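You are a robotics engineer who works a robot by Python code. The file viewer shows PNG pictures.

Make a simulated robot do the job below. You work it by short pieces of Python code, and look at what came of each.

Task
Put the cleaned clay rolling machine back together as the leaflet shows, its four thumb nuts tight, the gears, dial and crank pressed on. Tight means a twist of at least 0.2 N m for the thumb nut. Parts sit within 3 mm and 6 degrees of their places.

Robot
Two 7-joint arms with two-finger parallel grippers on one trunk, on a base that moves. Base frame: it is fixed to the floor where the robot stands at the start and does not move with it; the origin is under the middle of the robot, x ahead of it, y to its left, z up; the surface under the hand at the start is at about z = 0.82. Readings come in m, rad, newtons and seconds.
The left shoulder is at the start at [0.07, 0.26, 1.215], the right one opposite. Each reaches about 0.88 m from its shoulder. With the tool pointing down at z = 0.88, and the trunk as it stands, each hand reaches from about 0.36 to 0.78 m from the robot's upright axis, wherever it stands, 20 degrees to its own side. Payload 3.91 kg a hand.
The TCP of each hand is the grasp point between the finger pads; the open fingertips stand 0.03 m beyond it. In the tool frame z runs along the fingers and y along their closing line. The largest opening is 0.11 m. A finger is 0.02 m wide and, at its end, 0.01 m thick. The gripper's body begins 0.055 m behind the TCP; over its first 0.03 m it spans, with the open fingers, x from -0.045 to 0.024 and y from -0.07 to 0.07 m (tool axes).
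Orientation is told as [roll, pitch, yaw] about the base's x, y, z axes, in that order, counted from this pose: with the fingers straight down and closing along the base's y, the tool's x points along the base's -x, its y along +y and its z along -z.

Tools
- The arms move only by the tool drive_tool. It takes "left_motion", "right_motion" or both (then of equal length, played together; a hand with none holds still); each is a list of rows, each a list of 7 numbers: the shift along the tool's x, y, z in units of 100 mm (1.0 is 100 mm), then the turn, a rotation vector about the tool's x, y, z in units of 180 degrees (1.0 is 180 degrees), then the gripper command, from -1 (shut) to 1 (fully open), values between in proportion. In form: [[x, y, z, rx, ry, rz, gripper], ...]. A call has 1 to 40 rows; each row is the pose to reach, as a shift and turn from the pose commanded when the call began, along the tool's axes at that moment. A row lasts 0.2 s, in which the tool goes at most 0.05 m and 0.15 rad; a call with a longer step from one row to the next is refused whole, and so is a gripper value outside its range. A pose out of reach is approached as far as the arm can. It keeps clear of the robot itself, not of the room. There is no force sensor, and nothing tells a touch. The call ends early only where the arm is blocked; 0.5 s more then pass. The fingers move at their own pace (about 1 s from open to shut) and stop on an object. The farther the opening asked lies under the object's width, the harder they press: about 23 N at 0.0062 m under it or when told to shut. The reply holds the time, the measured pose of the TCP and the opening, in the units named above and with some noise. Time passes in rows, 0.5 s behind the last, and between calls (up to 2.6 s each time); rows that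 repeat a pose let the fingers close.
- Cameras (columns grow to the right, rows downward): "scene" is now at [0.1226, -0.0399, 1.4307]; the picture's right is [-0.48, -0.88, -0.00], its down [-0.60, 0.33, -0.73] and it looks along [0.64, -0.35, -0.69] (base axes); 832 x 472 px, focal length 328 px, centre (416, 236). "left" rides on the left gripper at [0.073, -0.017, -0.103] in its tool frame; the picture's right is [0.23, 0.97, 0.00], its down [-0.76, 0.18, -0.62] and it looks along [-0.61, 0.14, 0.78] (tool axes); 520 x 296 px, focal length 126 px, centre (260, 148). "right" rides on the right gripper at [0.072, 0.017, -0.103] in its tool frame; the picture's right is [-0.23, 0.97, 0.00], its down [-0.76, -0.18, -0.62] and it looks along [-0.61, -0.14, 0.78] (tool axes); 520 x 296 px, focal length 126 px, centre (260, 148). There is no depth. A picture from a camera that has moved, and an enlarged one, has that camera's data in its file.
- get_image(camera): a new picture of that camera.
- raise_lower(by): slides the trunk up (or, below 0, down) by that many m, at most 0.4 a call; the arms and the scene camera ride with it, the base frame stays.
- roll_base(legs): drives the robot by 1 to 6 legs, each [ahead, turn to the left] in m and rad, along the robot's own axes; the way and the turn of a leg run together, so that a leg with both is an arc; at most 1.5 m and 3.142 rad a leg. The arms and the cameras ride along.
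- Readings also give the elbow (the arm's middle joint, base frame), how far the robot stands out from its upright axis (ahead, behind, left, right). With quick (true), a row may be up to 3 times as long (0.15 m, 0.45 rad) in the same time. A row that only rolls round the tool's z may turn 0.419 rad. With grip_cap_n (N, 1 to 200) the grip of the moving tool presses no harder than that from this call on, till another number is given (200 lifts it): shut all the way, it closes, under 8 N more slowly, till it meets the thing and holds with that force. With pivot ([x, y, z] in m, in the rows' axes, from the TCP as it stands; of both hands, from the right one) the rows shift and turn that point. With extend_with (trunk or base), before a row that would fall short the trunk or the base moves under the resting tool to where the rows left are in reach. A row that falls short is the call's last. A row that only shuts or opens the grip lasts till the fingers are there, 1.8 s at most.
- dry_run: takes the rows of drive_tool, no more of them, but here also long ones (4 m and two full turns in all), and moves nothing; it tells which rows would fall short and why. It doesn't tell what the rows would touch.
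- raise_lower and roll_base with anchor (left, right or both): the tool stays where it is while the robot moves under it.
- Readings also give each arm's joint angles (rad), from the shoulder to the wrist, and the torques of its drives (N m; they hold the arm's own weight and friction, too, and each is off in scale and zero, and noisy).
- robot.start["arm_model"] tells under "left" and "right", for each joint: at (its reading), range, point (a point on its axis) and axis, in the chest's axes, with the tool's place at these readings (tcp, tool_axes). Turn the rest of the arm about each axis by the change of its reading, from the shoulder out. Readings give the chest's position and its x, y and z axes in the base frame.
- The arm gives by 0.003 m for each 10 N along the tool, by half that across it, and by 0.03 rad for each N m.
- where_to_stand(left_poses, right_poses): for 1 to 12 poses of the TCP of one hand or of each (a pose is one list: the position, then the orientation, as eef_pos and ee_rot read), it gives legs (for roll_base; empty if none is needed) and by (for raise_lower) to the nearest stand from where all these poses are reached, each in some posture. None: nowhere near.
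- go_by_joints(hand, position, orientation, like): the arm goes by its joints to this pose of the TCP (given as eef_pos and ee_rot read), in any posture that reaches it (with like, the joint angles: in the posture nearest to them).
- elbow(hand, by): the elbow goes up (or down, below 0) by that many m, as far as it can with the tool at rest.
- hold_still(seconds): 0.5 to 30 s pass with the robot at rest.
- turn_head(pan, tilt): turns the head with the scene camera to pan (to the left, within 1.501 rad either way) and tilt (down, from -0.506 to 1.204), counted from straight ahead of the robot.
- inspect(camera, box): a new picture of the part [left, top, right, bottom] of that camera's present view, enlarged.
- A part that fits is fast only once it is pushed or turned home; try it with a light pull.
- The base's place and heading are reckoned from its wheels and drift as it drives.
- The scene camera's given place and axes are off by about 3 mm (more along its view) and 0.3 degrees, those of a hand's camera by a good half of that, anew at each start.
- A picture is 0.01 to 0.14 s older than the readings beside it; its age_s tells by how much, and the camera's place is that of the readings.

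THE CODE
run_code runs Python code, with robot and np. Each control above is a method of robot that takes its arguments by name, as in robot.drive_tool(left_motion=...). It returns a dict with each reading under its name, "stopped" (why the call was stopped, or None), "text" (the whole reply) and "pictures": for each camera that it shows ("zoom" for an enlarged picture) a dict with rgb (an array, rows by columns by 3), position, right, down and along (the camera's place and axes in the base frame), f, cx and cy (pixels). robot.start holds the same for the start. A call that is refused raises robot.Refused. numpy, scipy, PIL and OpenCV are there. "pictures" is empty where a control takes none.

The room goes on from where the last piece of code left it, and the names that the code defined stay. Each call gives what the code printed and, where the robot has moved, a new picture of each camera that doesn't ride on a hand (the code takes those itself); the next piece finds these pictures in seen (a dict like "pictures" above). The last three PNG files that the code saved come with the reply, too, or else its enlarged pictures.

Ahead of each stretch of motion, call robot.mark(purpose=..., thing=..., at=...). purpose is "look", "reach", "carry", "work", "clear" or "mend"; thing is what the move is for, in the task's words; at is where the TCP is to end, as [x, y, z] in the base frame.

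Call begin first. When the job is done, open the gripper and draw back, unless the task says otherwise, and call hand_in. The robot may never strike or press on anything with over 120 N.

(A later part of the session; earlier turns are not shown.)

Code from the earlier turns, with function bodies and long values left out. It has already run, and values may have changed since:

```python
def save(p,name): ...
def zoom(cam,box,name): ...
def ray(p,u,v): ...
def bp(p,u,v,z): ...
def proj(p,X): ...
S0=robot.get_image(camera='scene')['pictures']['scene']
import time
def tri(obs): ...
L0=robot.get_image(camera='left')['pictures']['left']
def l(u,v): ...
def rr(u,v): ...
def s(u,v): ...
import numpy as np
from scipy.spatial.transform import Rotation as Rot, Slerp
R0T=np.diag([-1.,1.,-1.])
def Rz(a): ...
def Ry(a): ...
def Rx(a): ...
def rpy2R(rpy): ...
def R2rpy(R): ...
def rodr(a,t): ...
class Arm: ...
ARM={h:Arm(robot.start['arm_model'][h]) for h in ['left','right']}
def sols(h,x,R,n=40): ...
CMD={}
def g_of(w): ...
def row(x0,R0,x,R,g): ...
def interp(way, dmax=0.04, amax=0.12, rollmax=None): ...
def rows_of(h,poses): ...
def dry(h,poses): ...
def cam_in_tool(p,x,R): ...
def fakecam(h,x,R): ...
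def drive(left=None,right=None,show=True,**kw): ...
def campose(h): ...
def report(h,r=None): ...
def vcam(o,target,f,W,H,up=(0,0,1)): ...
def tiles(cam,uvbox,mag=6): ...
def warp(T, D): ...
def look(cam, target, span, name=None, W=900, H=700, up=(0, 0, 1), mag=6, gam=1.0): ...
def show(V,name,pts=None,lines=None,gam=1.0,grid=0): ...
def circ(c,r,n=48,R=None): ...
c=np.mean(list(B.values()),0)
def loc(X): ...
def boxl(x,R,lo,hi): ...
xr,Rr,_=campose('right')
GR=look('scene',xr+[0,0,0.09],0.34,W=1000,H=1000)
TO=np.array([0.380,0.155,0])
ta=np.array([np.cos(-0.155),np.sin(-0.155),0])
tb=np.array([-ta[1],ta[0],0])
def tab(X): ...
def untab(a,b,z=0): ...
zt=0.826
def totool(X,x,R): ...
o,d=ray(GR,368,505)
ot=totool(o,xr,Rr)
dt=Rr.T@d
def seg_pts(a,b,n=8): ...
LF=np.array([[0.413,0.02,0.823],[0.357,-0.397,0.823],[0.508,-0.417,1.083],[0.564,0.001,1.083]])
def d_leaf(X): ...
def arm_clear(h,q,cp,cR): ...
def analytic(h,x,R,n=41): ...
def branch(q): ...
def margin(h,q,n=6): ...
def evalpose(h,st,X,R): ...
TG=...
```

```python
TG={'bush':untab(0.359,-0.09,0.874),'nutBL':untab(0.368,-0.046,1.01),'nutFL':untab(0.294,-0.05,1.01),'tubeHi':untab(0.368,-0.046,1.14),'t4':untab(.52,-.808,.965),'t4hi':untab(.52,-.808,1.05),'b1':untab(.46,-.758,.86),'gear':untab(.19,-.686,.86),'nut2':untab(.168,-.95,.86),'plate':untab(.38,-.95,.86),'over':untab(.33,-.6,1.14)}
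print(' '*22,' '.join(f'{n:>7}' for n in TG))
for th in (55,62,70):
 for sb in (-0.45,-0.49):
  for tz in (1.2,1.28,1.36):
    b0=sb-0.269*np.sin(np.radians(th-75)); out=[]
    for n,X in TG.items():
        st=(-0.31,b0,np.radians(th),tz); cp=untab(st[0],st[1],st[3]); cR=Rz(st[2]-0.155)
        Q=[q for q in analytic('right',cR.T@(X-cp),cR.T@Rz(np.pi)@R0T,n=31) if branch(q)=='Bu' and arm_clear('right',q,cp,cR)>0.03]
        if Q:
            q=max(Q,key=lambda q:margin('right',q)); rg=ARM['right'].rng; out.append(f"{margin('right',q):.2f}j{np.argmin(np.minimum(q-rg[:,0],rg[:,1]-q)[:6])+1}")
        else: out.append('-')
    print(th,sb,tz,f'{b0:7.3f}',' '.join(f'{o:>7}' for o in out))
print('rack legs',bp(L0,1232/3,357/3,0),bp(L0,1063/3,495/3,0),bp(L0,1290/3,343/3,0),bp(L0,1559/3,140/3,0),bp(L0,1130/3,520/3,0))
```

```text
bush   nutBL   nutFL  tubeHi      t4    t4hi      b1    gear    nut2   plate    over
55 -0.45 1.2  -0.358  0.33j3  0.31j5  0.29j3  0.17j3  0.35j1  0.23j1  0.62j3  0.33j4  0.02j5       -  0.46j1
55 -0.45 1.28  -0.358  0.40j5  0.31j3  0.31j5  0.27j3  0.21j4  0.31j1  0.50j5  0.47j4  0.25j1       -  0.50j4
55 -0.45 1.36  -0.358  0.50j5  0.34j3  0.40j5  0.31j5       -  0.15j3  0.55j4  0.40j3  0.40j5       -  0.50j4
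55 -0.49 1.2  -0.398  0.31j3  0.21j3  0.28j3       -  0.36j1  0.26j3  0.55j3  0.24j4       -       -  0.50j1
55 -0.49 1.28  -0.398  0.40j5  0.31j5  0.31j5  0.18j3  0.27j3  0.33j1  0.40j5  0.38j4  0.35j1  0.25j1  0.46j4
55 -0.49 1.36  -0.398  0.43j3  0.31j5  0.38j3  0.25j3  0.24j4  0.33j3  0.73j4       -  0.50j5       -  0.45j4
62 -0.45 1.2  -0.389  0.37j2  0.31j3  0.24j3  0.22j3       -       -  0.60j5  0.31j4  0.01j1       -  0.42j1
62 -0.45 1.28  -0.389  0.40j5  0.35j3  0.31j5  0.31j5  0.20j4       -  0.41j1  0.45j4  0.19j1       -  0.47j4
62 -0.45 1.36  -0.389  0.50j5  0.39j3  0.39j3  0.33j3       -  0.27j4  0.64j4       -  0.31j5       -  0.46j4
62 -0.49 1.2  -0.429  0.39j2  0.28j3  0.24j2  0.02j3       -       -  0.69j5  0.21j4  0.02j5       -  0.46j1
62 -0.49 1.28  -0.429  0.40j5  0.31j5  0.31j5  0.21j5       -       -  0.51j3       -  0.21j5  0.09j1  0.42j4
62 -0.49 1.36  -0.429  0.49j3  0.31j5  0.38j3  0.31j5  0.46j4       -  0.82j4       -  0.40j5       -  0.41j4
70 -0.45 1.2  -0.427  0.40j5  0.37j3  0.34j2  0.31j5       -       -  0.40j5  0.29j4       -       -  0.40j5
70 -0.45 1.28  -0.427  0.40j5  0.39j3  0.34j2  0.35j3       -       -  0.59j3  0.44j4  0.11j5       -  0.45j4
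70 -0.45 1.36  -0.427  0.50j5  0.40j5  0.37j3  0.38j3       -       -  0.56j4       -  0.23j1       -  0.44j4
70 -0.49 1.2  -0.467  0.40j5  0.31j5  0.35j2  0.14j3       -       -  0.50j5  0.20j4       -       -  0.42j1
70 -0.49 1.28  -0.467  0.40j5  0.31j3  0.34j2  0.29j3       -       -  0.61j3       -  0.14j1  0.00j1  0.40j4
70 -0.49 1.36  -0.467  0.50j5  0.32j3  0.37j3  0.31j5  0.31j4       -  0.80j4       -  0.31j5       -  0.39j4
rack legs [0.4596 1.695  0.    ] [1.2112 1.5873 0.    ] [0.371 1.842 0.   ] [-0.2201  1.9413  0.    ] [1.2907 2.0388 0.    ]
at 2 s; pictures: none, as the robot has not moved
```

```python
for X in ([0.14,-0.66,1.17-1.285],[0.2,-0.64,1.17-1.285],[0.10,-0.68,1.19-1.285]):
  for yaw in (0,1.57):
    Q=analytic('right',np.array(X),Rz(yaw)@R0T,n=21); print(X,yaw)
    for q in Q:
        if branch(q)=='Bu' and margin('right',q)>0.2: print('   ',q,round(margin('right',q),2),ARM['right'].fk(q)[2][3])
print('machine')
st=(-0.31,-0.39,np.radians(52),1.285); cp=untab(st[0],st[1],st[3]); cR=Rz(st[2]-0.155)
for n in ['bush','nutBL','b1','t4','plate']:
  for q in analytic('right',cR.T@(TG[n]-cp),cR.T@Rz(np.radians(-95.65))@R0T,n=21):
    if branch(q)=='Bu': print(n,q,round(margin('right',q),2),round(arm_clear('right',q,cp,cR),3))
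```

```text
[0.14, -0.66, -0.11499999999999999] 0
    [2.6774 0.4745 1.528  2.0454 0.58   0.5582 1.8618] 0.29 [ 0.2129 -0.4604  0.289 ]
    [2.5835 0.4829 1.4676 2.0399 0.725  0.5442 1.8898] 0.38 [ 0.2369 -0.463   0.274 ]
    [2.4888 0.4966 1.4078 2.033  0.87   0.5266 1.9168] 0.48 [ 0.259  -0.4671  0.2559]
    [2.3932 0.5157 1.3488 2.0248 1.015  0.5052 1.9423] 0.45 [ 0.2786 -0.4729  0.2351]
    [2.2964 0.54   1.291  2.0152 1.16   0.4799 1.9661] 0.31 [ 0.2954 -0.4801  0.2118]
[0.14, -0.66, -0.11499999999999999] 1.57
    [2.6774 0.4745 1.528  2.0454 0.58   0.5582 0.2918] 0.29 [ 0.2129 -0.4604  0.289 ]
    [2.5835 0.4829 1.4676 2.0399 0.725  0.5442 0.3198] 0.38 [ 0.2369 -0.463   0.274 ]
    [2.4888 0.4966 1.4078 2.033  0.87   0.5266 0.3468] 0.48 [ 0.259  -0.4671  0.2559]
    [2.3932 0.5157 1.3488 2.0248 1.015  0.5052 0.3723] 0.45 [ 0.2786 -0.4729  0.2351]
    [2.2964 0.54   1.291  2.0152 1.16   0.4799 0.3961] 0.31 [ 0.2954 -0.4801  0.2118]
[0.2, -0.64, -0.11499999999999999] 0
    [2.7033 0.4022 1.7446 2.0659 0.435  0.5615 1.9845] 0.26 [ 0.2173 -0.4362  0.3023]
    [2.6129 0.3923 1.6763 2.0619 0.58   0.5512 2.0116] 0.35 [ 0.243  -0.4331  0.2902]
    [2.5215 0.3884 1.6073 2.0567 0.725  0.5379 2.038 ] 0.45 [ 0.2674 -0.4319  0.2749]
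    [2.4291 0.3906 1.5379 2.0502 0.87   0.5212 2.0634] 0.46 [ 0.29   -0.4327  0.2567]
    [2.3358 0.399  1.4685 2.0425 1.015  0.501  2.0875] 0.45 [ 0.3105 -0.4354  0.2356]
    [2.2416 0.4136 1.3993 2.0336 1.16   0.4771 2.1098] 0.31 [ 0.3283 -0.44    0.2121]
[0.2, -0.64, -0.11499999999999999] 1.57
    [2.7033 0.4022 1.7446 2.0659 0.435  0.5615 0.4145] 0.26 [ 0.2173 -0.4362  0.3023]
    [2.6129 0.3923 1.6763 2.0619 0.58   0.5512 0.4416] 0.35 [ 0.243  -0.4331  0.2902]
    [2.5215 0.3884 1.6073 2.0567 0.725  0.5379 0.468 ] 0.45 [ 0.2674 -0.4319  0.2749]
    [2.4291 0.3906 1.5379 2.0502 0.87   0.5212 0.4934] 0.46 [ 0.29   -0.4327  0.2567]
    [2.3358 0.399  1.4685 2.0425 1.015  0.501  0.5175] 0.45 [ 0.3105 -0.4354  0.2356]
    [2.2416 0.4136 1.3993 2.0336 1.16   0.4771 0.5398] 0.31 [ 0.3283 -0.44    0.2121]
[0.1, -0.68, -0.09499999999999997] 0
    [2.7575 0.5064 1.4135 1.9735 0.58   0.6371 1.7892] 0.21 [ 0.1837 -0.4703  0.295 ]
    [2.6696 0.524  1.355  1.9664 0.725  0.6204 1.8244] 0.3 [ 0.2059 -0.4755  0.2815]
    [2.5806 0.5467 1.2975 1.9577 0.87   0.5994 1.8584] 0.39 [ 0.2264 -0.4822  0.2652]
    [2.4903 0.5743 1.2412 1.9472 1.015  0.5738 1.8908] 0.45 [ 0.2447 -0.4902  0.2462]
    [2.3982 0.6069 1.1863 1.935  1.16   0.5432 1.921 ] 0.31 [ 0.2604 -0.4994  0.2248]
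[0.1, -0.68, -0.09499999999999997] 1.57
    [2.7575 0.5064 1.4135 1.9735 0.58   0.6371 0.2192] 0.21 [ 0.1837 -0.4703  0.295 ]
    [2.6696 0.524  1.355  1.9664 0.725  0.6204 0.2544] 0.3 [ 0.2059 -0.4755  0.2815]
    [2.5806 0.5467 1.2975 1.9577 0.87   0.5994 0.2884] 0.39 [ 0.2264 -0.4822  0.2652]
    [2.4903 0.5743 1.2412 1.9472 1.015  0.5738 0.3208] 0.45 [ 0.2447 -0.4902  0.2462]
    [2.3982 0.6069 1.1863 1.935  1.16   0.5432 0.351 ] 0.31 [ 0.2604 -0.4994  0.2248]
machine
bush [ 1.3479  0.3743 -1.6562  0.629  -1.305   0.0113 -2.0253] 0.16 0.054
bush [ 1.4313  0.3777 -1.9686  0.7532 -1.16    0.2279 -1.8409] 0.31 0.072
bush [ 1.4975  0.3667 -2.1916  0.8422 -1.015   0.357  -1.69  ] 0.37 0.072
bush [ 1.5516  0.3466 -2.3732  0.9098 -0.87    0.4443 -1.5547] 0.19 0.069
bush [ 1.5955  0.32   -2.5305  0.962  -0.725   0.5062 -1.4288] 0.04 0.066
bush [ 1.5942 -0.0372  2.5236  0.962   0.725   0.5062 -0.2933] 0.04 0.068
bush [ 1.5527 -0.0637  2.3786  0.9098  0.87    0.4443 -0.1674] 0.19 0.064
bush [ 1.5021 -0.0845  2.2122  0.8422  1.015   0.357  -0.0322] 0.32 0.061
bush [ 1.4406 -0.0973  2.0076  0.7532  1.16    0.2279  0.1188] 0.3 0.052
bush [ 1.3626 -0.0979  1.7182  0.629   1.305   0.0113  0.3031] 0.16 0.041
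nutBL [ 1.5898  0.1219 -2.0997  0.2478 -1.45    0.5141 -2.1378] 0.02 0.125
nutBL [ 1.6661  0.2252 -2.1802  0.5809 -1.305   0.5382 -1.8902] 0.16 0.15
nutBL [ 1.7199  0.2401 -2.3311  0.7178 -1.16    0.6297 -1.7347] 0.23 0.156
nutBL [ 1.7656  0.239  -2.4632  0.8128 -1.015   0.6971 -1.5998] 0.1 0.156
nutBL [ 1.7982 -0.0334  2.536   0.8838  0.87    0.747  -0.1646] 0.03 0.16
nutBL [ 1.7602 -0.0417  2.4245  0.8128  1.015   0.6971 -0.0404] 0.14 0.16
nutBL [ 1.7157 -0.0413  2.3014  0.7178  1.16    0.6297  0.0945] 0.26 0.159
nutBL [ 1.6637 -0.0251  2.1612  0.5809  1.305   0.5382  0.25  ] 0.16 0.151
nutBL [1.5898 0.079  2.0959 0.2478 1.45   0.5141 0.4976] 0.02 0.124
b1 [-0.0717  1.3237 -0.0328  0.5364 -1.305  -0.036   2.9488] 0.16 0.106
b1 [-0.144   1.4647 -0.4959  0.7877 -1.015   0.3524 -2.9525] 0.45 0.13
b1 [ 0.047   1.5161 -0.8538  0.8619 -0.87    0.4422 -2.8095] 0.6 0.138
b1 [ 1.1123  1.5411 -2.0641  0.9183 -0.725   0.5052 -2.6782] 0.5 0.143
b1 [ 1.5341  1.2037  2.5567  0.9183  0.725   0.5052 -1.5091] 0.01 0.117
b1 [ 1.4283  1.1762  2.5092  0.8619  0.87    0.4422 -1.3778] 0.06 0.107
b1 [ 1.3117  1.1495  2.4488  0.7877  1.015   0.3524 -1.2348] 0.12 0.093
b1 [ 1.1784  1.123   2.3601  0.6871  1.16    0.2161 -1.0708] 0.21 0.079
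b1 [ 1.0094  1.0947  2.1872  0.5364  1.305  -0.036  -0.8529] 0.16 0.064
plate [-0.6325  1.3494 -0.5837  0.3759 -0.58    0.9226 -2.9672] 0.34 0.138
plate [-0.8368  1.3728 -0.4555  0.4902 -0.435   0.8965 -2.8227] 0.32 0.15
plate [-0.9444  1.3876 -0.4367  0.5499 -0.29    0.8914 -2.6871] 0.21 0.156
plate [-0.9929  1.3994 -0.4798  0.5813 -0.145   0.8907 -2.556 ] 0.16 0.159
plate [-0.9907  1.4081 -0.5741  0.5912  0.      0.8907 -2.4269] 0.16 0.16
plate [-0.9415  1.4118 -0.7146  0.5813  0.145   0.8907 -2.2977] 0.21 0.159
plate [-0.8553  1.4073 -0.8905  0.5499  0.29    0.8914 -2.1666] 0.3 0.157
plate [-0.7535  1.3891 -1.0776  0.4902  0.435   0.8965 -2.031 ] 0.4 0.154
plate [-0.6616  1.3444 -1.2395  0.3759  0.58    0.9226 -1.8866] 0.34 0.151
at 2 s; pictures: none, as the robot has not moved
```

```python
TG={'bush':untab(0.359,-0.09,0.874),'nutBL':untab(0.368,-0.046,1.01),'nutFR':untab(0.30,-0.158,1.01),'tubeHi':untab(0.368,-0.046,1.14),'t1':untab(.52,-.655,.965),'t4':untab(.52,-.808,.965),'t4hi':untab(.52,-.808,1.02),'b1':untab(.46,-.758,.86),'gear':untab(.19,-.686,.86),'nut2':untab(.168,-.95,.86),'nut3':untab(.27,-.944,.86),'plate':untab(.37,-.93,.87),'over':untab(.33,-.6,1.14)}
def fam(q):
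    if q[5]<-0.3: return 'd'
    if q[1]>np.pi/2: return 'A'
    return 'F+' if (q[2]>0.3 and q[0]>0.7) else 'F-'
def table(f,ths,sbs,tzs):
  print(f,' '*20,' '.join(f'{n:>7}' for n in TG))
  for th in ths:
   for sb in sbs:
    for tz in tzs:
      b0=sb-0.269*np.sin(np.radians(th-75)); out=[]
      for n,X in TG.items():
        st=(-0.305,b0,np.radians(th),tz); cp=untab(st[0],st[1],st[3]); cR=Rz(st[2]-0.155)
        Q=[q for q in analytic('right',cR.T@(X-cp),cR.T@Rz(np.pi)@R0T,n=31) if fam(q)==f and arm_clear('right',q,cp,cR)>0.025]
        if Q:
            q=max(Q,key=lambda q:margin('right',q)); rg=ARM['right'].rng; out.append(f"{margin('right',q):.2f}j{np.argmin(np.minimum(q-rg[:,0],rg[:,1]-q)[:6])+1}")
        else: out.append('-')
      print(th,sb,tz,f'{b0:7.3f}',' '.join(f'{o:>7}' for o in out))
table('F+',(42,52),(-0.49,),(1.12,1.2,1.28))
table('F-',(42,52,62),(-0.49,),(1.28,1.36))
table('A',(52,75,90,100),(-0.49,),(1.12,1.2,1.28))
```

```text
F+                         bush   nutBL   nutFR  tubeHi      t1      t4    t4hi      b1    gear    nut2    nut3   plate    over
42 -0.49 1.12  -0.343  0.15j2       -  0.06j2       -  0.46j3  0.17j3  0.19j3  0.53j3  0.20j4  0.39j1  0.42j1  0.46j1  0.40j5
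42 -0.49 1.2  -0.343  0.16j2  0.10j3  0.05j2       -  0.40j5       -  0.12j3  0.40j5  0.30j4  0.50j5  0.60j5  0.59j1  0.50j5
42 -0.49 1.28  -0.343  0.20j2  0.21j5  0.06j3       -  0.31j3       -       -  0.13j3  0.36j3  0.69j5  0.53j1       -  0.54j4
52 -0.49 1.12  -0.385  0.25j2  0.10j3  0.16j3       -  0.59j1  0.28j1  0.29j3  0.65j1  0.14j4  0.11j5  0.21j5  0.11j5  0.39j1
52 -0.49 1.2  -0.385  0.26j3  0.21j5  0.14j2       -  0.58j3  0.51j4  0.31j1  0.50j3  0.24j4  0.21j5  0.36j1  0.31j5  0.50j5
52 -0.49 1.28  -0.385  0.30j2  0.30j3  0.14j2  0.16j3  0.44j3  0.09j3  0.50j3  0.24j3  0.38j4       -       -       -  0.46j4
F-                         bush   nutBL   nutFR  tubeHi      t1      t4    t4hi      b1    gear    nut2    nut3   plate    over
42 -0.49 1.28  -0.343  0.40j3  0.21j5  0.34j3       -  0.21j5       -       -  0.50j5       -       -  0.11j5  0.62j3       -
42 -0.49 1.36  -0.343  0.14j3  0.13j3  0.40j5  0.18j3  0.30j3       -       -  0.40j3       -  0.66j3  0.82j4       -       -
52 -0.49 1.28  -0.385  0.40j5  0.26j3  0.31j5  0.11j5  0.21j3       -       -  0.69j5       -  0.21j3  0.24j1  0.58j4       -
52 -0.49 1.36  -0.385  0.41j3  0.31j5  0.40j5  0.21j5  0.40j5  0.24j4       -  0.68j3       -  0.60j5  0.69j1  0.45j4       -
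62 -0.49 1.28  -0.429  0.40j5  0.27j3  0.31j5  0.11j5       -  0.33j4       -  0.17j1       -  0.21j5  0.31j5  0.22j1       -
62 -0.49 1.36  -0.429  0.49j3  0.31j5  0.37j3  0.21j5  0.40j5  0.53j4  0.33j4  0.85j4       -  0.40j5  0.43j1  0.30j1       -
A                         bush   nutBL   nutFR  tubeHi      t1      t4    t4hi      b1    gear    nut2    nut3   plate    over
52 -0.49 1.12  -0.385       -       -  0.04j2       -  0.48j2  0.61j2  0.57j4  0.64j2  0.14j4  0.27j2  0.43j3  0.60j2  0.11j2
52 -0.49 1.2  -0.385       -       -  0.06j1       -  0.60j5  0.67j1  0.64j2  0.79j2  0.24j4  0.25j3  0.42j2  0.49j3  0.21j5
52 -0.49 1.28  -0.385       -       -  0.00j1       -  0.40j1  0.20j1  0.58j1  0.37j1  0.38j4  0.50j5  0.60j5  0.54j3  0.32j2
75 -0.49 1.12  -0.490  0.13j2       -  0.25j2       -  0.44j2  0.52j2  0.50j5  0.48j2  0.09j4  0.19j3  0.11j5  0.21j2       -
75 -0.49 1.2  -0.490       -  0.06j2  0.32j2       -  0.55j2  0.56j3  0.54j2  0.51j3  0.18j4  0.31j5  0.31j5  0.27j3  0.06j2
75 -0.49 1.28  -0.490       -       -  0.26j2  0.04j2  0.67j2  0.20j3  0.47j3  0.40j3       -  0.42j3  0.45j3  0.42j3  0.15j2
90 -0.49 1.12  -0.560  0.31j1  0.18j2  0.31j2  0.16j2  0.36j2  0.30j3  0.30j3  0.26j2  0.06j2  0.25j3  0.21j5  0.16j3  0.01j2
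90 -0.49 1.2  -0.560  0.09j1  0.23j1  0.41j2  0.08j2  0.43j2  0.21j3  0.28j3  0.26j2  0.04j3  0.31j2  0.31j5  0.31j5  0.14j2
90 -0.49 1.28  -0.560       -  0.10j1  0.50j2  0.22j2  0.45j2       -  0.15j3  0.50j5       -  0.31j5  0.36j2  0.31j2  0.30j2
100 -0.49 1.12  -0.604  0.45j1  0.29j2  0.34j2  0.26j2  0.27j2  0.01j3  0.01j3  0.14j2       -  0.19j2  0.21j2  0.18j2       -
100 -0.49 1.2  -0.604  0.19j1  0.33j1  0.47j2  0.22j2  0.31j2       -  0.00j3  0.31j5  0.21j5  0.20j2  0.23j2  0.17j2  0.08j2
100 -0.49 1.28  -0.604       -  0.17j1  0.59j2  0.33j2  0.34j2       -       -  0.45j3       -  0.17j2  0.19j2  0.10j2  0.18j3
at 2 s; pictures: none, as the robot has not moved
```

```python
def Ryaw_tab(phi,tilt=0.0):
    # camera side (tool +x) points to azimuth phi in the table frame; tilt>0 leans the hand towards its camera side
    return Rz(phi-0.155+np.pi)@R0T@Ry(-tilt)
def hypo(st,way):
    cp=untab(st[0],st[1],st[3]); cR=Rz(st[2]-0.155)
    return [(cR.T@(X-cp)+np.array([0,0,1.215]),cR.T@R,1) for X,R in way]
def sim(h,way,q,verbose=True):
    prev=CMD[h]
    for w in way:
        worst=0
        for x,R,g in interp([prev,w]): q,e=ARM[h].ik(x-np.array([0,0,1.215]),R,q); worst=max(worst,e)
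        prev=w
        if verbose: print('     ',np.round(q,2),round(worst,3))
    return q
d2=np.radians
def cyc(a,b,z,zh=1.06,phi=d2(40),mz=0.874,mh=1.07,m=(0.359,-0.09)):
    Rp=Ryaw_tab(phi); Rm=Ryaw_tab(d2(93))
    return [(untab(a,b,zh),Rp),(untab(a,b,z),Rp),(untab(a,b,zh),Rp),(untab(0.50,-0.62,1.08),Ryaw_tab(d2(50))),(untab(0.47,-0.35,1.08),Ryaw_tab(d2(70))),(untab(*m,mh),Rm),(untab(*m,mz),Rm),(untab(*m,mh),Rm),(untab(0.47,-0.35,1.08),Ryaw_tab(d2(70))),(untab(0.50,-0.62,1.08),Ryaw_tab(d2(50)))]
print(Ryaw_tab(0.155,0.3))
for th,tz in [(55,1.36),(62,1.36),(55,1.41)]:
    st=(-0.305,-0.49-0.269*np.sin(d2(th-75)),d2(th),tz)
    way=[(untab(0.40,-0.70,1.10),Ryaw_tab(d2(-60)))]+cyc(.46,-.758,.86,phi=d2(0))+cyc(.19,-.686,.86,mz=1.02)
    W=hypo(st,way); print(th,tz,dry('right',W)[:400]); sim('right',W,ARM['right'].q0,verbose=(th==55 and tz==1.36))
```

```text
[[ 0.9553 -0.     -0.2955]
 [-0.     -1.      0.    ]
 [-0.2955  0.     -0.9553]]
Traceback (most recent call last):
  File "code23", line 24, in <module>
    W=hypo(st,way); print(th,tz,dry('right',W)[:400]); sim('right',W,ARM['right'].q0,verbose=(th==55 and tz==1.36))
                                ~~~^^^^^^^^^^^
Refused: row 17 goes too far
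at 2 s; pictures: scene
```

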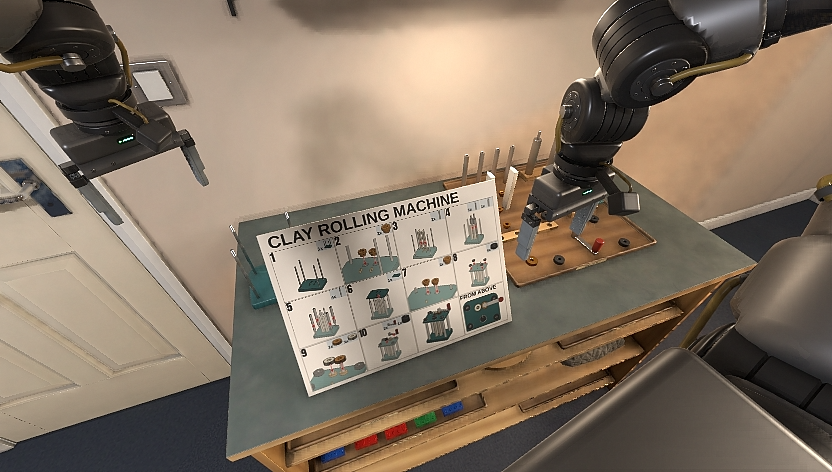

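```python
for th,tz in [(55,1.36),(62,1.36),(55,1.41),(55,1.30)]:
  st=(-0.305,-0.49-0.269*np.sin(d2(th-75)),d2(th),tz)
  for nm,cy in [('b1',cyc(.46,-.758,.86,phi=d2(0))),('gear',cyc(.19,-.686,.86,mz=1.02)),('t4',cyc(.52,-.808,.965,zh=1.0,mz=1.0,mh=1.14,m=(0.368,-0.046))),('nut2',cyc(.168,-.95,.86,mz=1.0,m=(0.30,-0.158)))]:
    way=[(untab(0.40,-0.70,1.10),Ryaw_tab(d2(-60)))]+cy
    W=hypo(st,way); print(th,tz,nm,dry('right',W)[:230]); 
    if th==55 and tz==1.36 and nm=='b1': sim('right',W,ARM['right'].q0)
```

```text
55 1.36 b1 right hand would fall short: row 6, 7, 8, 9, 10, 11 (row 6: joint 1, 7 at its end (1 is at the shoulder); short by 0.07 m and 1.501 rad; another posture of the arm reaches the last pose; with extend_with the robot looks for a plac
      [ 0.58  2.04 -1.27  1.64 -0.92  0.34  0.22] 0.0
      [ 0.26  1.89 -1.26  1.23 -0.67  0.58 -0.92] 0.0
      [ 0.25  1.4  -1.44  0.76 -0.46  0.58 -0.9 ] 0.0
      [ 0.28  1.88 -1.27  1.22 -0.69  0.58 -0.93] 0.0
      [-0.32  1.92 -0.54  1.29 -0.78  0.54 -1.58] 0.0
      [-0.93  2.26  0.14  1.45 -0.7   0.48 -1.34] 0.0
      [-1.12  2.54  0.6   1.51 -0.78  0.36 -1.33] 0.055
      [-1.12  2.54  0.34  1.72 -0.47  0.14 -1.21] 0.183
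      [-1.12  2.54  0.6   1.51 -0.78  0.36 -1.33] 0.151
      [-0.95  2.22  0.23  1.44 -0.79  0.46 -1.38] 0.035
      [-0.22  1.84 -0.44  1.24 -1.    0.46 -1.71] 0.0
55 1.36 gear right hand would fall short: row 6, 7, 8, 9, 10, 11 (row 6: joint 1, 7 at its end (1 is at the shoulder); short by 0.07 m and 1.501 rad; another posture of the arm reaches the last pose; with extend_with the robot looks for a plac
55 1.36 t4 right hand would fall short: row 2, 3, 4, 6, 7, 8, 9, 10, 11 (row 2: joint 1 at its end (1 is at the shoulder); short by 0.004 m and 0.035 rad; another posture of the arm reaches the last pose; with extend_with the robot looks for
55 1.36 nut2 right hand would fall short: row 6, 7, 8, 9, 10, 11 (row 6: joint 1, 7 at its end (1 is at the shoulder); short by 0.07 m and 1.501 rad; another posture of the arm reaches the last pose; with extend_with the robot looks for a plac
62 1.36 b1 right hand would fall short: row 6, 7, 8, 9, 10, 11 (row 6: joint 1, 5, 7 at its end (1 is at the shoulder); short by 0.069 m and 1.501 rad; another posture of the arm reaches the last pose; with extend_with the robot looks for a 
62 1.36 gear right hand would fall short: row 6, 7, 8, 9, 10, 11 (row 6: joint 1, 5, 7 at its end (1 is at the shoulder); short by 0.069 m and 1.501 rad; another posture of the arm reaches the last pose; with extend_with the robot looks for a 
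62 1.36 t4 right hand would fall short: row 3, 6, 7, 8, 9, 10, 11 (row 3: the arm is stretched; short by 0.021 m and 0.0 rad; another posture of the arm reaches the last pose; with extend_with the robot looks for a place from which the rows 
62 1.36 nut2 right hand would fall short: row 6, 7, 8, 9, 10, 11 (row 6: joint 1, 5, 7 at its end (1 is at the shoulder); short by 0.069 m and 1.501 rad; another posture of the arm reaches the last pose; with extend_with the robot looks for a 
55 1.41 b1 right hand would fall short: row 6, 7, 8, 9, 10, 11 (row 6: joint 1, 7 at its end (1 is at the shoulder); short by 0.073 m and 1.588 rad; another posture of the arm reaches the last pose; with extend_with the robot looks for a pla
55 1.41 gear right hand would fall short: row 6, 7, 8, 9, 10, 11 (row 6: joint 5, 7 at its end (1 is at the shoulder); short by 0.064 m and 1.379 rad; another posture of the arm reaches the last pose; with extend_with the robot looks for a pla
55 1.41 t4 right hand would fall short: row 3, 6, 7, 8, 9, 10, 11 (row 3: the arm is stretched; short by 0.031 m and 0.0 rad; another posture of the arm reaches the last pose; with extend_with the robot looks for a place from which the rows 
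55 1.41 nut2 right hand would fall short: row 6, 7, 8, 9, 10, 11 (row 6: joint 5, 7 at its end (1 is at the shoulder); short by 0.064 m and 1.379 rad; another posture of the arm reaches the last pose; with extend_with the robot looks for a pla
55 1.3 b1 right hand would fall short: row 6, 7, 8, 9, 10, 11 (row 6: joint 5, 7 at its end (1 is at the shoulder); short by 0.068 m and 1.484 rad; another posture of the arm reaches the last pose; with extend_with the robot looks for a pla
55 1.3 gear right hand would fall short: row 6, 7, 8, 9, 10, 11 (row 6: joint 5, 7 at its end (1 is at the shoulder); short by 0.068 m and 1.484 rad; another posture of the arm reaches the last pose; with extend_with the robot looks for a pla
55 1.3 t4 right hand would fall short: row 6, 7, 8, 9, 10, 11 (row 6: joint 5, 7 at its end (1 is at the shoulder); short by 0.068 m and 1.466 rad; another posture of the arm reaches the last pose; with extend_with the robot looks for a pla
55 1.3 nut2 right hand would fall short: row 6, 7, 8, 9, 10, 11 (row 6: joint 5, 7 at its end (1 is at the shoulder); short by 0.068 m and 1.484 rad; another posture of the arm reaches the last pose; with extend_with the robot looks for a pla
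at 2 s; pictures: scene
```

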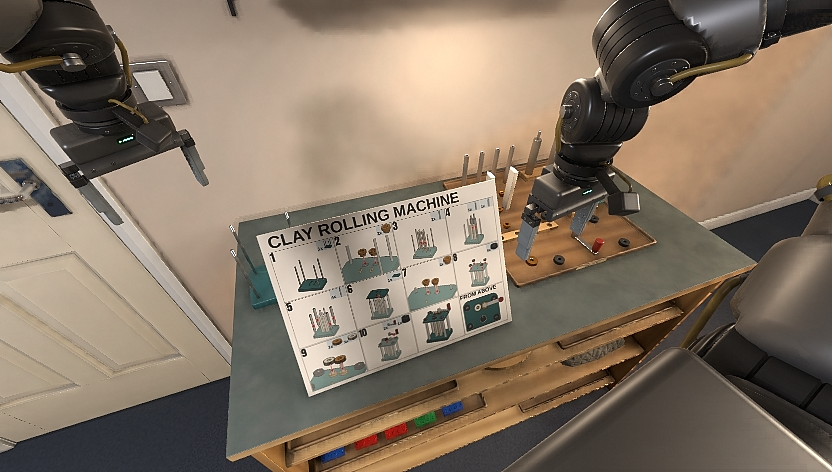

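```python
def simq(h,st,way,q,verbose=True,names=None):
    cp=untab(st[0],st[1],st[3]); cR=Rz(st[2]-0.155)
    x,R,_,_=ARM[h].fk(q); prev=(x,R,1); W=0; CL=1
    for i,(X,RR) in enumerate(way):
        w=(cR.T@(X-cp),cR.T@RR,1); worst=0; cl=1
        for x,R,g in interp([prev,w],0.03,0.1):
            q,e=ARM[h].ik(x,R,q,marg=0.0); worst=max(worst,e); cl=min(cl,arm_clear(h,q,cp,cR))
        prev=w; W=max(W,worst); CL=min(CL,cl)
        if verbose: print('     ',np.round(tab(X),2),np.round(q,2),round(worst,3),round(cl,3))
    return q,W,CL
def cyc(a,b,z,zh=1.06,phi=d2(0),mz=0.874,mh=1.07,m=(0.359,-0.09),zt=1.14):
    Rp=Ryaw_tab(phi); Rm=Ryaw_tab(d2(93))
    return [(untab(a,b,zh),Rp),(untab(a,b,z),Rp),(untab(a,b,zh),Rp),(untab(0.42,-0.60,zt),Ryaw_tab(d2(30))),(untab(0.42,-0.35,zt),Ryaw_tab(d2(60))),(untab(*m,mh),Rm),(untab(*m,mz),Rm),(untab(*m,mh),Rm),(untab(0.42,-0.35,zt),Ryaw_tab(d2(60))),(untab(0.42,-0.60,zt),Ryaw_tab(d2(30)))]
q0=np.array([2.49,0.50,1.41,2.03,0.87,0.53,0.3])
for th,tz in [(52,1.22),(52,1.27),(57,1.22),(47,1.24)]:
  st=(-0.305,-0.49-0.269*np.sin(d2(th-75)),d2(th),tz); q=q0
  q,_,_=simq('right',st,[(untab(0.40,-0.70,1.14),Ryaw_tab(0))],q,False)
  for nm,cy in [('b1',cyc(.46,-.758,.86,zt=1.08)),('t4',cyc(.52,-.808,.965,zh=1.0,mz=1.0,mh=1.14,m=(0.368,-0.046))),('plate',cyc(.37,-.93,.87,mz=1.0)),('nut2',cyc(.168,-.95,.86,mz=1.0,m=(0.30,-0.158))),('gear',cyc(.19,-.686,.86,mz=1.02))]:
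    q,W,CL=simq('right',st,cy,q,verbose=(th==52 and tz==1.22)); print(th,tz,nm,round(W,3),round(CL,3))
```

```text
[ 0.46 -0.76  1.06] [2.52 0.92 1.6  1.21 0.9  0.77 0.09] 0.0 0.177
      [ 0.46 -0.76  0.86] [ 2.01  1.16  2.18  1.11  0.66  0.55 -0.01] 0.0 0.098
      [ 0.46 -0.76  1.06] [2.51 0.92 1.6  1.2  0.92 0.77 0.09] 0.0 0.112
      [ 0.42 -0.6   1.08] [ 2.25  0.5   1.65  1.67  1.06  0.54 -0.34] 0.0 0.179
      [ 0.42 -0.35  1.08] [ 2.13  0.09  1.93  1.63  1.12  0.53 -0.31] 0.0 0.19
      [ 0.36 -0.09  1.07] [ 2.03 -0.14  2.26  1.15  1.18  0.67 -0.13] 0.0 0.182
      [ 0.36 -0.09  0.87] [ 1.69 -0.13  2.29  1.09  0.97  0.41 -0.19] 0.0 0.057
      [ 0.36 -0.09  1.07] [ 2.03 -0.14  2.26  1.15  1.18  0.67 -0.13] 0.0 0.077
      [ 0.42 -0.35  1.08] [ 2.12  0.09  1.93  1.62  1.13  0.53 -0.31] 0.0 0.185
      [ 0.42 -0.6   1.08] [ 2.25  0.5   1.65  1.67  1.07  0.54 -0.34] 0.0 0.189
52 1.22 b1 0.0 0.057
      [ 0.52 -0.81  1.  ] [2.51 1.3  1.9  0.58 0.76 1.11 0.13] 0.0 0.126
      [ 0.52 -0.81  0.96] [2.35 1.34 2.05 0.57 0.71 1.06 0.09] 0.0 0.113
      [ 0.52 -0.81  1.  ] [2.51 1.31 1.9  0.57 0.77 1.11 0.14] 0.0 0.119
      [ 0.42 -0.6   1.14] [ 2.26  0.47  1.48  1.58  1.29  0.6  -0.22] 0.0 0.137
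      [ 0.42 -0.35  1.14] [ 2.13  0.08  1.75  1.52  1.38  0.57 -0.17] 0.0 0.196
      [ 0.37 -0.05  1.14] [2.04 0.06 2.57 0.66 1.32 1.07 0.24] 0.002 0.184
      [ 0.37 -0.05  1.  ] [ 1.81 -0.07  2.24  0.79  1.26  0.62  0.12] 0.0 0.139
      [ 0.37 -0.05  1.14] [2.04 0.06 2.57 0.66 1.32 1.07 0.24] 0.002 0.154
      [ 0.42 -0.35  1.14] [ 2.13  0.08  1.74  1.52  1.39  0.57 -0.17] 0.0 0.193
      [ 0.42 -0.6   1.14] [ 2.26  0.47  1.47  1.58  1.3   0.6  -0.21] 0.0 0.194
52 1.22 t4 0.002 0.113
      [ 0.37 -0.93  1.06] [2.97 1.27 0.66 0.73 1.47 0.55 0.27] 0.006 0.165
      [ 0.37 -0.93  0.87] [2.59 1.54 1.29 0.72 1.05 0.55 0.06] 0.003 0.119
      [ 0.37 -0.93  1.06] [2.97 1.27 0.66 0.73 1.47 0.55 0.27] 0.006 0.123
      [ 0.42 -0.6   1.14] [ 2.16  0.49  1.38  1.54  1.47  0.52 -0.16] 0.0 0.158
      [ 0.42 -0.35  1.14] [ 2.09  0.07  1.67  1.5   1.47  0.52 -0.15] 0.0 0.184
      [ 0.36 -0.09  1.07] [ 1.93 -0.17  2.    1.04  1.44  0.49  0.03] 0.0 0.182
      [ 0.36 -0.09  1.  ] [ 1.81 -0.19  1.99  1.09  1.35  0.38 -0.03] 0.0 0.135
      [ 0.36 -0.09  1.07] [ 1.93 -0.17  2.    1.04  1.44  0.49  0.03] 0.0 0.149
      [ 0.42 -0.35  1.14] [ 2.09  0.07  1.67  1.5   1.46  0.52 -0.15] 0.0 0.189
      [ 0.42 -0.6   1.14] [ 2.21  0.48  1.43  1.56  1.38  0.56 -0.19] 0.0 0.189
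52 1.22 plate 0.006 0.119
      [ 0.17 -0.95  1.06] [ 2.97  1.21  0.37  1.49  1.41  0.37 -0.52] 0.0 0.174
      [ 0.17 -0.95  0.86] [ 2.95  1.53  0.65  1.41  1.13  0.11 -0.51] 0.0 0.128
      [ 0.17 -0.95  1.06] [ 2.95  1.23  0.36  1.49  1.44  0.35 -0.51] 0.0 0.135
      [ 0.42 -0.6   1.14] [ 2.17  0.49  1.39  1.55  1.45  0.52 -0.17] 0.0 0.166
      [ 0.42 -0.35  1.14] [ 2.09  0.07  1.67  1.5   1.47  0.52 -0.15] 0.0 0.184
      [ 0.3  -0.16  1.07] [ 1.95 -0.39  1.81  1.61  1.46  0.34 -0.35] 0.0 0.145
      [ 0.3  -0.16  1.  ] [ 1.82 -0.4   1.85  1.64  1.38  0.22 -0.37] 0.0 0.087
      [ 0.3  -0.16  1.07] [ 1.95 -0.39  1.81  1.61  1.46  0.34 -0.35] 0.0 0.106
      [ 0.42 -0.35  1.14] [ 2.09  0.07  1.68  1.5   1.46  0.53 -0.15] 0.0 0.16
      [ 0.42 -0.6   1.14] [ 2.22  0.48  1.43  1.56  1.38  0.56 -0.19] 0.0 0.189
52 1.22 nut2 0.0 0.087
      [ 0.19 -0.69  1.06] [ 2.15  0.68  1.14  2.4   1.26  0.32 -0.75] 0.0 0.165
      [ 0.19 -0.69  0.86] [ 1.82  0.95  1.98  2.24  0.99 -0.24 -0.61] 0.0 0.075
      [ 0.19 -0.69  1.06] [ 2.13  0.69  1.14  2.41  1.29  0.32 -0.75] 0.0 0.088
      [ 0.42 -0.6   1.14] [ 2.2   0.49  1.41  1.56  1.41  0.55 -0.18] 0.0 0.165
      [ 0.42 -0.35  1.14] [ 2.09  0.07  1.67  1.5   1.47  0.52 -0.15] 0.0 0.187
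      [ 0.36 -0.09  1.07] [ 1.93 -0.17  2.    1.04  1.44  0.49  0.03] 0.0 0.182
      [ 0.36 -0.09  1.02] [ 1.85 -0.19  1.99  1.08  1.38  0.41 -0.02] 0.0 0.147
      [ 0.36 -0.09  1.07] [ 1.93 -0.17  2.    1.04  1.44  0.49  0.03] 0.0 0.164
      [ 0.42 -0.35  1.14] [ 2.09  0.07  1.67  1.5   1.46  0.52 -0.15] 0.0 0.189
      [ 0.42 -0.6   1.14] [ 2.21  0.48  1.43  1.56  1.38  0.56 -0.19] 0.0 0.189
52 1.22 gear 0.0 0.075
52 1.27 b1 0.0 0.065
52 1.27 t4 0.0 0.138
52 1.27 plate 0.0 0.135
52 1.27 nut2 0.0 0.087
52 1.27 gear 0.0 0.086
57 1.22 b1 0.0 0.058
57 1.22 t4 0.0 0.114
57 1.22 plate 0.014 0.107
57 1.22 nut2 0.02 0.087
57 1.22 gear 0.0 0.082
47 1.24 b1 0.0 0.058
47 1.24 t4 0.004 0.118
47 1.24 plate 0.0 0.135
47 1.24 nut2 0.0 0.087
47 1.24 gear 0.0 0.086
at 2 s; pictures: none, as the robot has not moved
```

```python
def sync(h):
    x,R,_=campose(h); CMD[h]=(x,R,CMD[h][2]); return x,R
robot.mark(purpose='look',thing='tray of parts',at=[0.08,-0.72,1.17])
r=robot.raise_lower(by=0.06); print(r['stopped'],r['chest position'],r['left_eef_pos'],r['right_eef_pos'])
for h in CMD: CMD[h]=(CMD[h][0]+[0,0,0.06],CMD[h][1],CMD[h][2])
P=interp([CMD['right'],(np.array([0.06,-0.76,1.17]),Rz(0.3)@R0T,1)],0.045)
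t=dry('right',P); print(t)
if 'every' in t: drive(right=P)
```

```text
None [-0.0004, 0.0003, 1.2726] [0.6499, 0.1013, 1.2195] [0.352, -0.4155, 1.139]
every row is in reach
right t 6.5 cmd [ 0.06 -0.76  1.17] read-cmd [-0.1  0.4 -1.9] cam-cmd [-1.499  -1.7351  0.2583] rot mrad [ 2.3  2.1 -1.5] w 0.11
   q [ 0.618  2.358 -1.204  1.587 -1.145  0.611  0.761] tau [-4.47 16.93  5.98 -3.21  0.12 -0.19  0.08] chest [0.0, 0.0006, 1.2762]
at 6 s; pictures: scene
```

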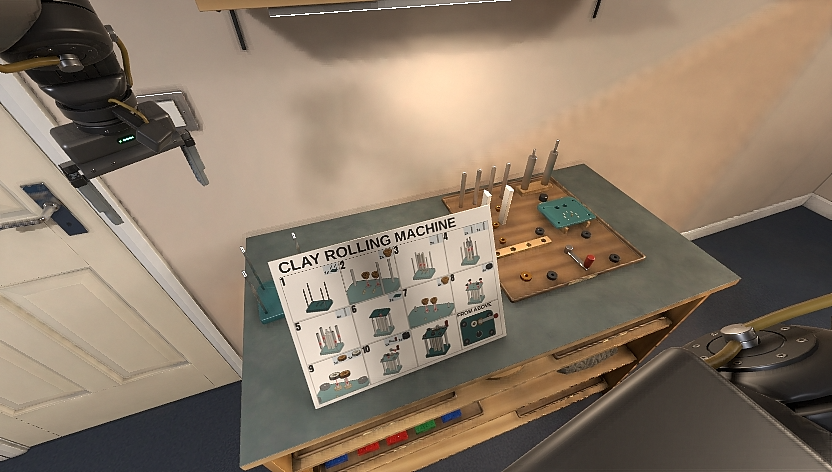

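```python
S1=robot.get_image(camera='scene')['pictures']['scene']
T1=look('scene',untab(0.36,-0.84,0.86),0.56,W=1500,H=1050); show(T1,'z1.png',gam=0.8,grid=100)
zoom('scene',[180,0,640,110],'z2.png')
VL2=look('left',[0.70,0.01,0.89],0.26,W=1100,H=1000); show(VL2,'z3.png',gam=0.7,grid=100)
def on_a(p,u,v,a):
    o,d=ray(p,u,v); t=(a-(o-TO)@ta)/(d@ta); return tab(o+t*d)
for uv in [(243,50),(596,17),(235,10)]: print(on_a(S1,*uv,0.605))
for a in (0.3,0.4,0.5): print(a,on_a(S1,199,11,a),on_a(S1,272,16,a),on_a(S1,510,0,a))
```

```text
[ 0.605  -0.1525  1.3053]
[ 0.605  -1.0507  1.3107]
[ 0.605  -0.1612  1.3734]
0.3 [ 0.3    -0.1482  1.4177] [ 0.3    -0.2277  1.4082] [ 0.3    -0.5726  1.409 ]
0.4 [ 0.4    -0.1321  1.4038] [ 0.4    -0.2269  1.3924] [ 0.4    -0.6375  1.3934]
0.5 [ 0.5    -0.1161  1.3898] [ 0.5    -0.226   1.3766] [ 0.5    -0.7025  1.3778]
at 6 s; pictures: z1.png, z2.png, z3.png
```

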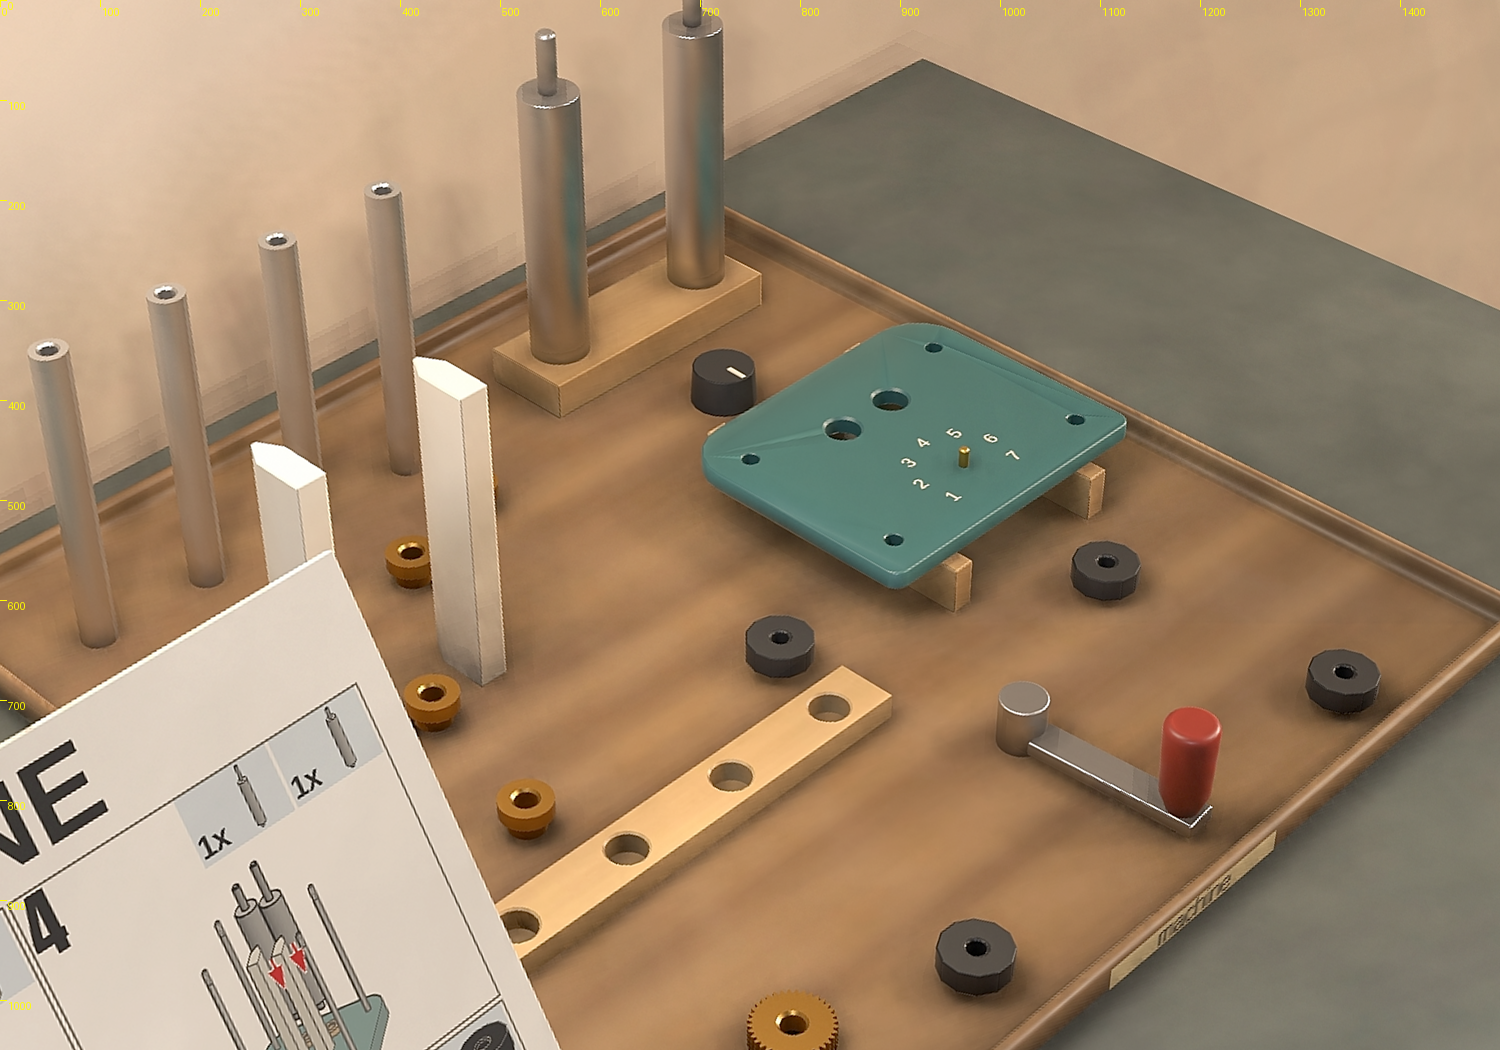

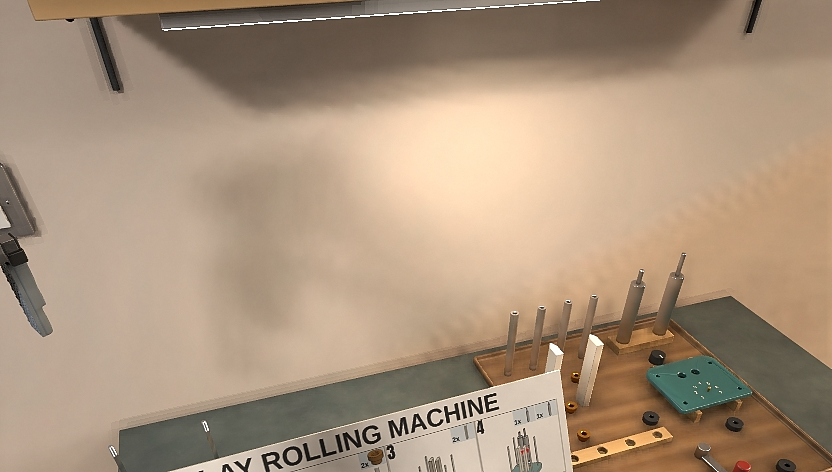

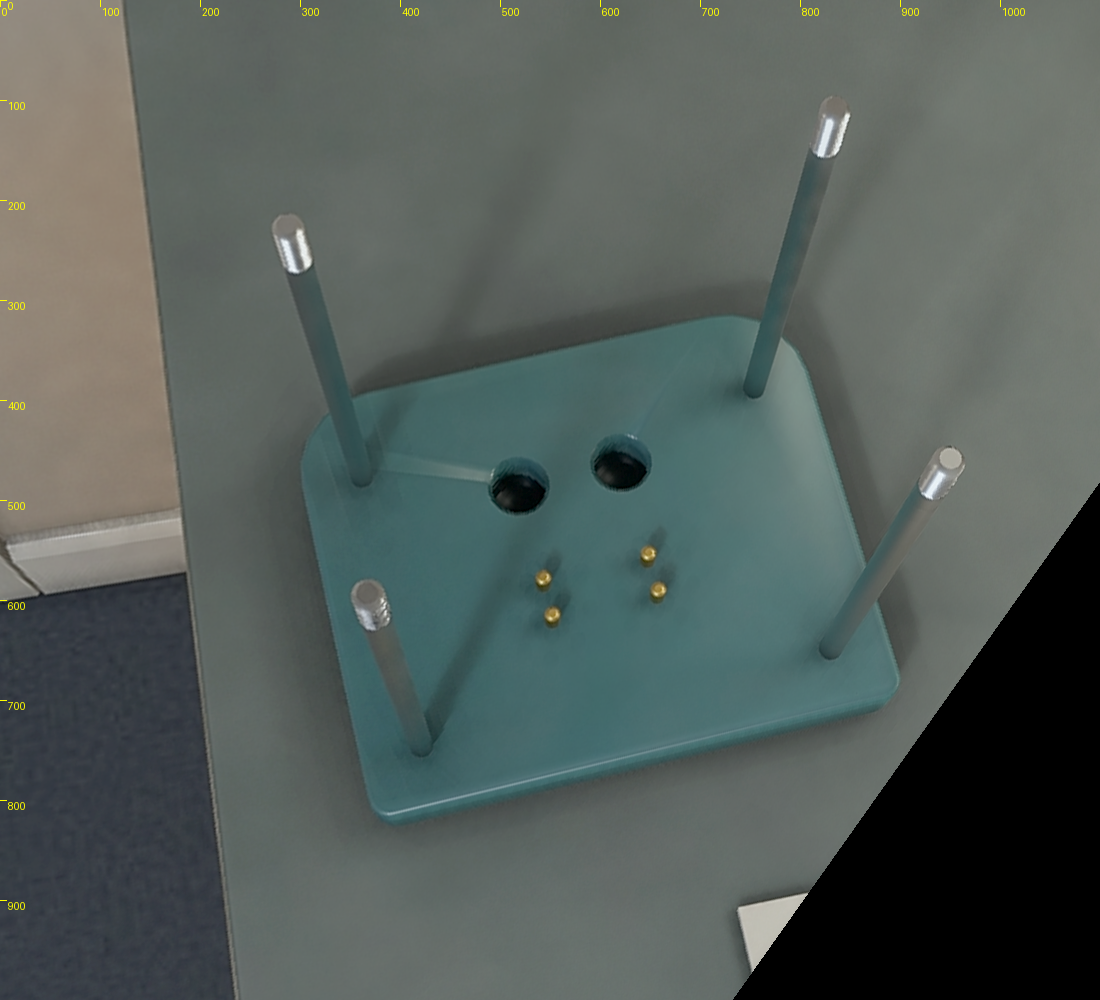

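```python
T2=look('scene',untab(0.45,-0.9,0.93),0.30,W=1100,H=1000); show(T2,'z2.png',gam=0.8,grid=100)
T3=look('scene',untab(0.2,-0.8,0.84),0.36,W=1200,H=800); show(T3,'z3.png',gam=0.8,grid=100)
LFV=look('scene',untab(0.13,-0.34,0.95),0.55,W=1400,H=1100)
robot.mark(purpose='look',thing='wall shelf above the bench',at=list(CMD['right'][0]))
r=robot.turn_head(pan=-0.55,tilt=0.40)
S2=robot.get_image(camera='scene')['pictures']['scene']
for zz in (0.85,0.855):
    Hs=[bp(T1,*uv,zz) for uv in [(750.5,459),(933.5,347.5),(893.5,539.5),(1075.5,419.5)]]
    print(zz,[tab(h) for h in Hs],np.linalg.norm(Hs[0]-Hs[1]),np.linalg.norm(Hs[2]-Hs[3]),np.linalg.norm(Hs[0]-Hs[2]),np.linalg.norm(Hs[1]-Hs[3]))
    cc=np.mean(Hs,0); e1=Hs[1]+Hs[3]-Hs[0]-Hs[2]; e1/=np.linalg.norm(e1); e2=np.cross([0,0,1],e1)
    for n,uv in dict(front=(1020,494),back=(800,375),left=(800,523),right=(1030,364),pin=(964,465),hl=(843,429),hr=(890,399)).items():
        X=bp(T1,*uv,zz)-cc; print(n,X@e1*1e3,X@e2*1e3)
```

```text
0.85 [array([ 0.399 , -0.8809,  0.85  ]), array([ 0.3995, -0.9907,  0.85  ]), array([ 0.324 , -0.8805,  0.85  ]), array([ 0.3243, -0.9903,  0.85  ])] 0.10985249123884833 0.1098264747209216 0.075022169629836 0.07518995648841324
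front 0.20976216237970835 -53.54842616854238
back 2.0710146157362477 63.66935135836653
left -71.92397552661511 -4.972623605795776
right 73.21475056597967 0.8773748432724355
pin 0.000260312681193861 -25.56216052312362
hl -14.39080541500618 25.09708714438171
hr 14.383985172566463 25.584342915036487
0.855 [array([ 0.3941, -0.8758,  0.855 ]), array([ 0.3946, -0.9848,  0.855 ]), array([ 0.3197, -0.8755,  0.855 ]), array([ 0.32  , -0.9844,  0.855 ])] 0.10899560753183693 0.10896979395086764 0.07443697329887003 0.07460345136759869
front 0.20812595206475104 -53.130731736650496
back 2.054860055551224 63.17271055213911
left -71.36294607632948 -4.933835590149868
right 72.64365266764901 0.8705310457429832
pin 0.000258282160952361 -25.36276769533016
hl -14.278552642658275 24.901322034051102
hr 14.271785600237626 25.38477705766488
at 8 s; pictures: scene, z2.png, z3.png
```

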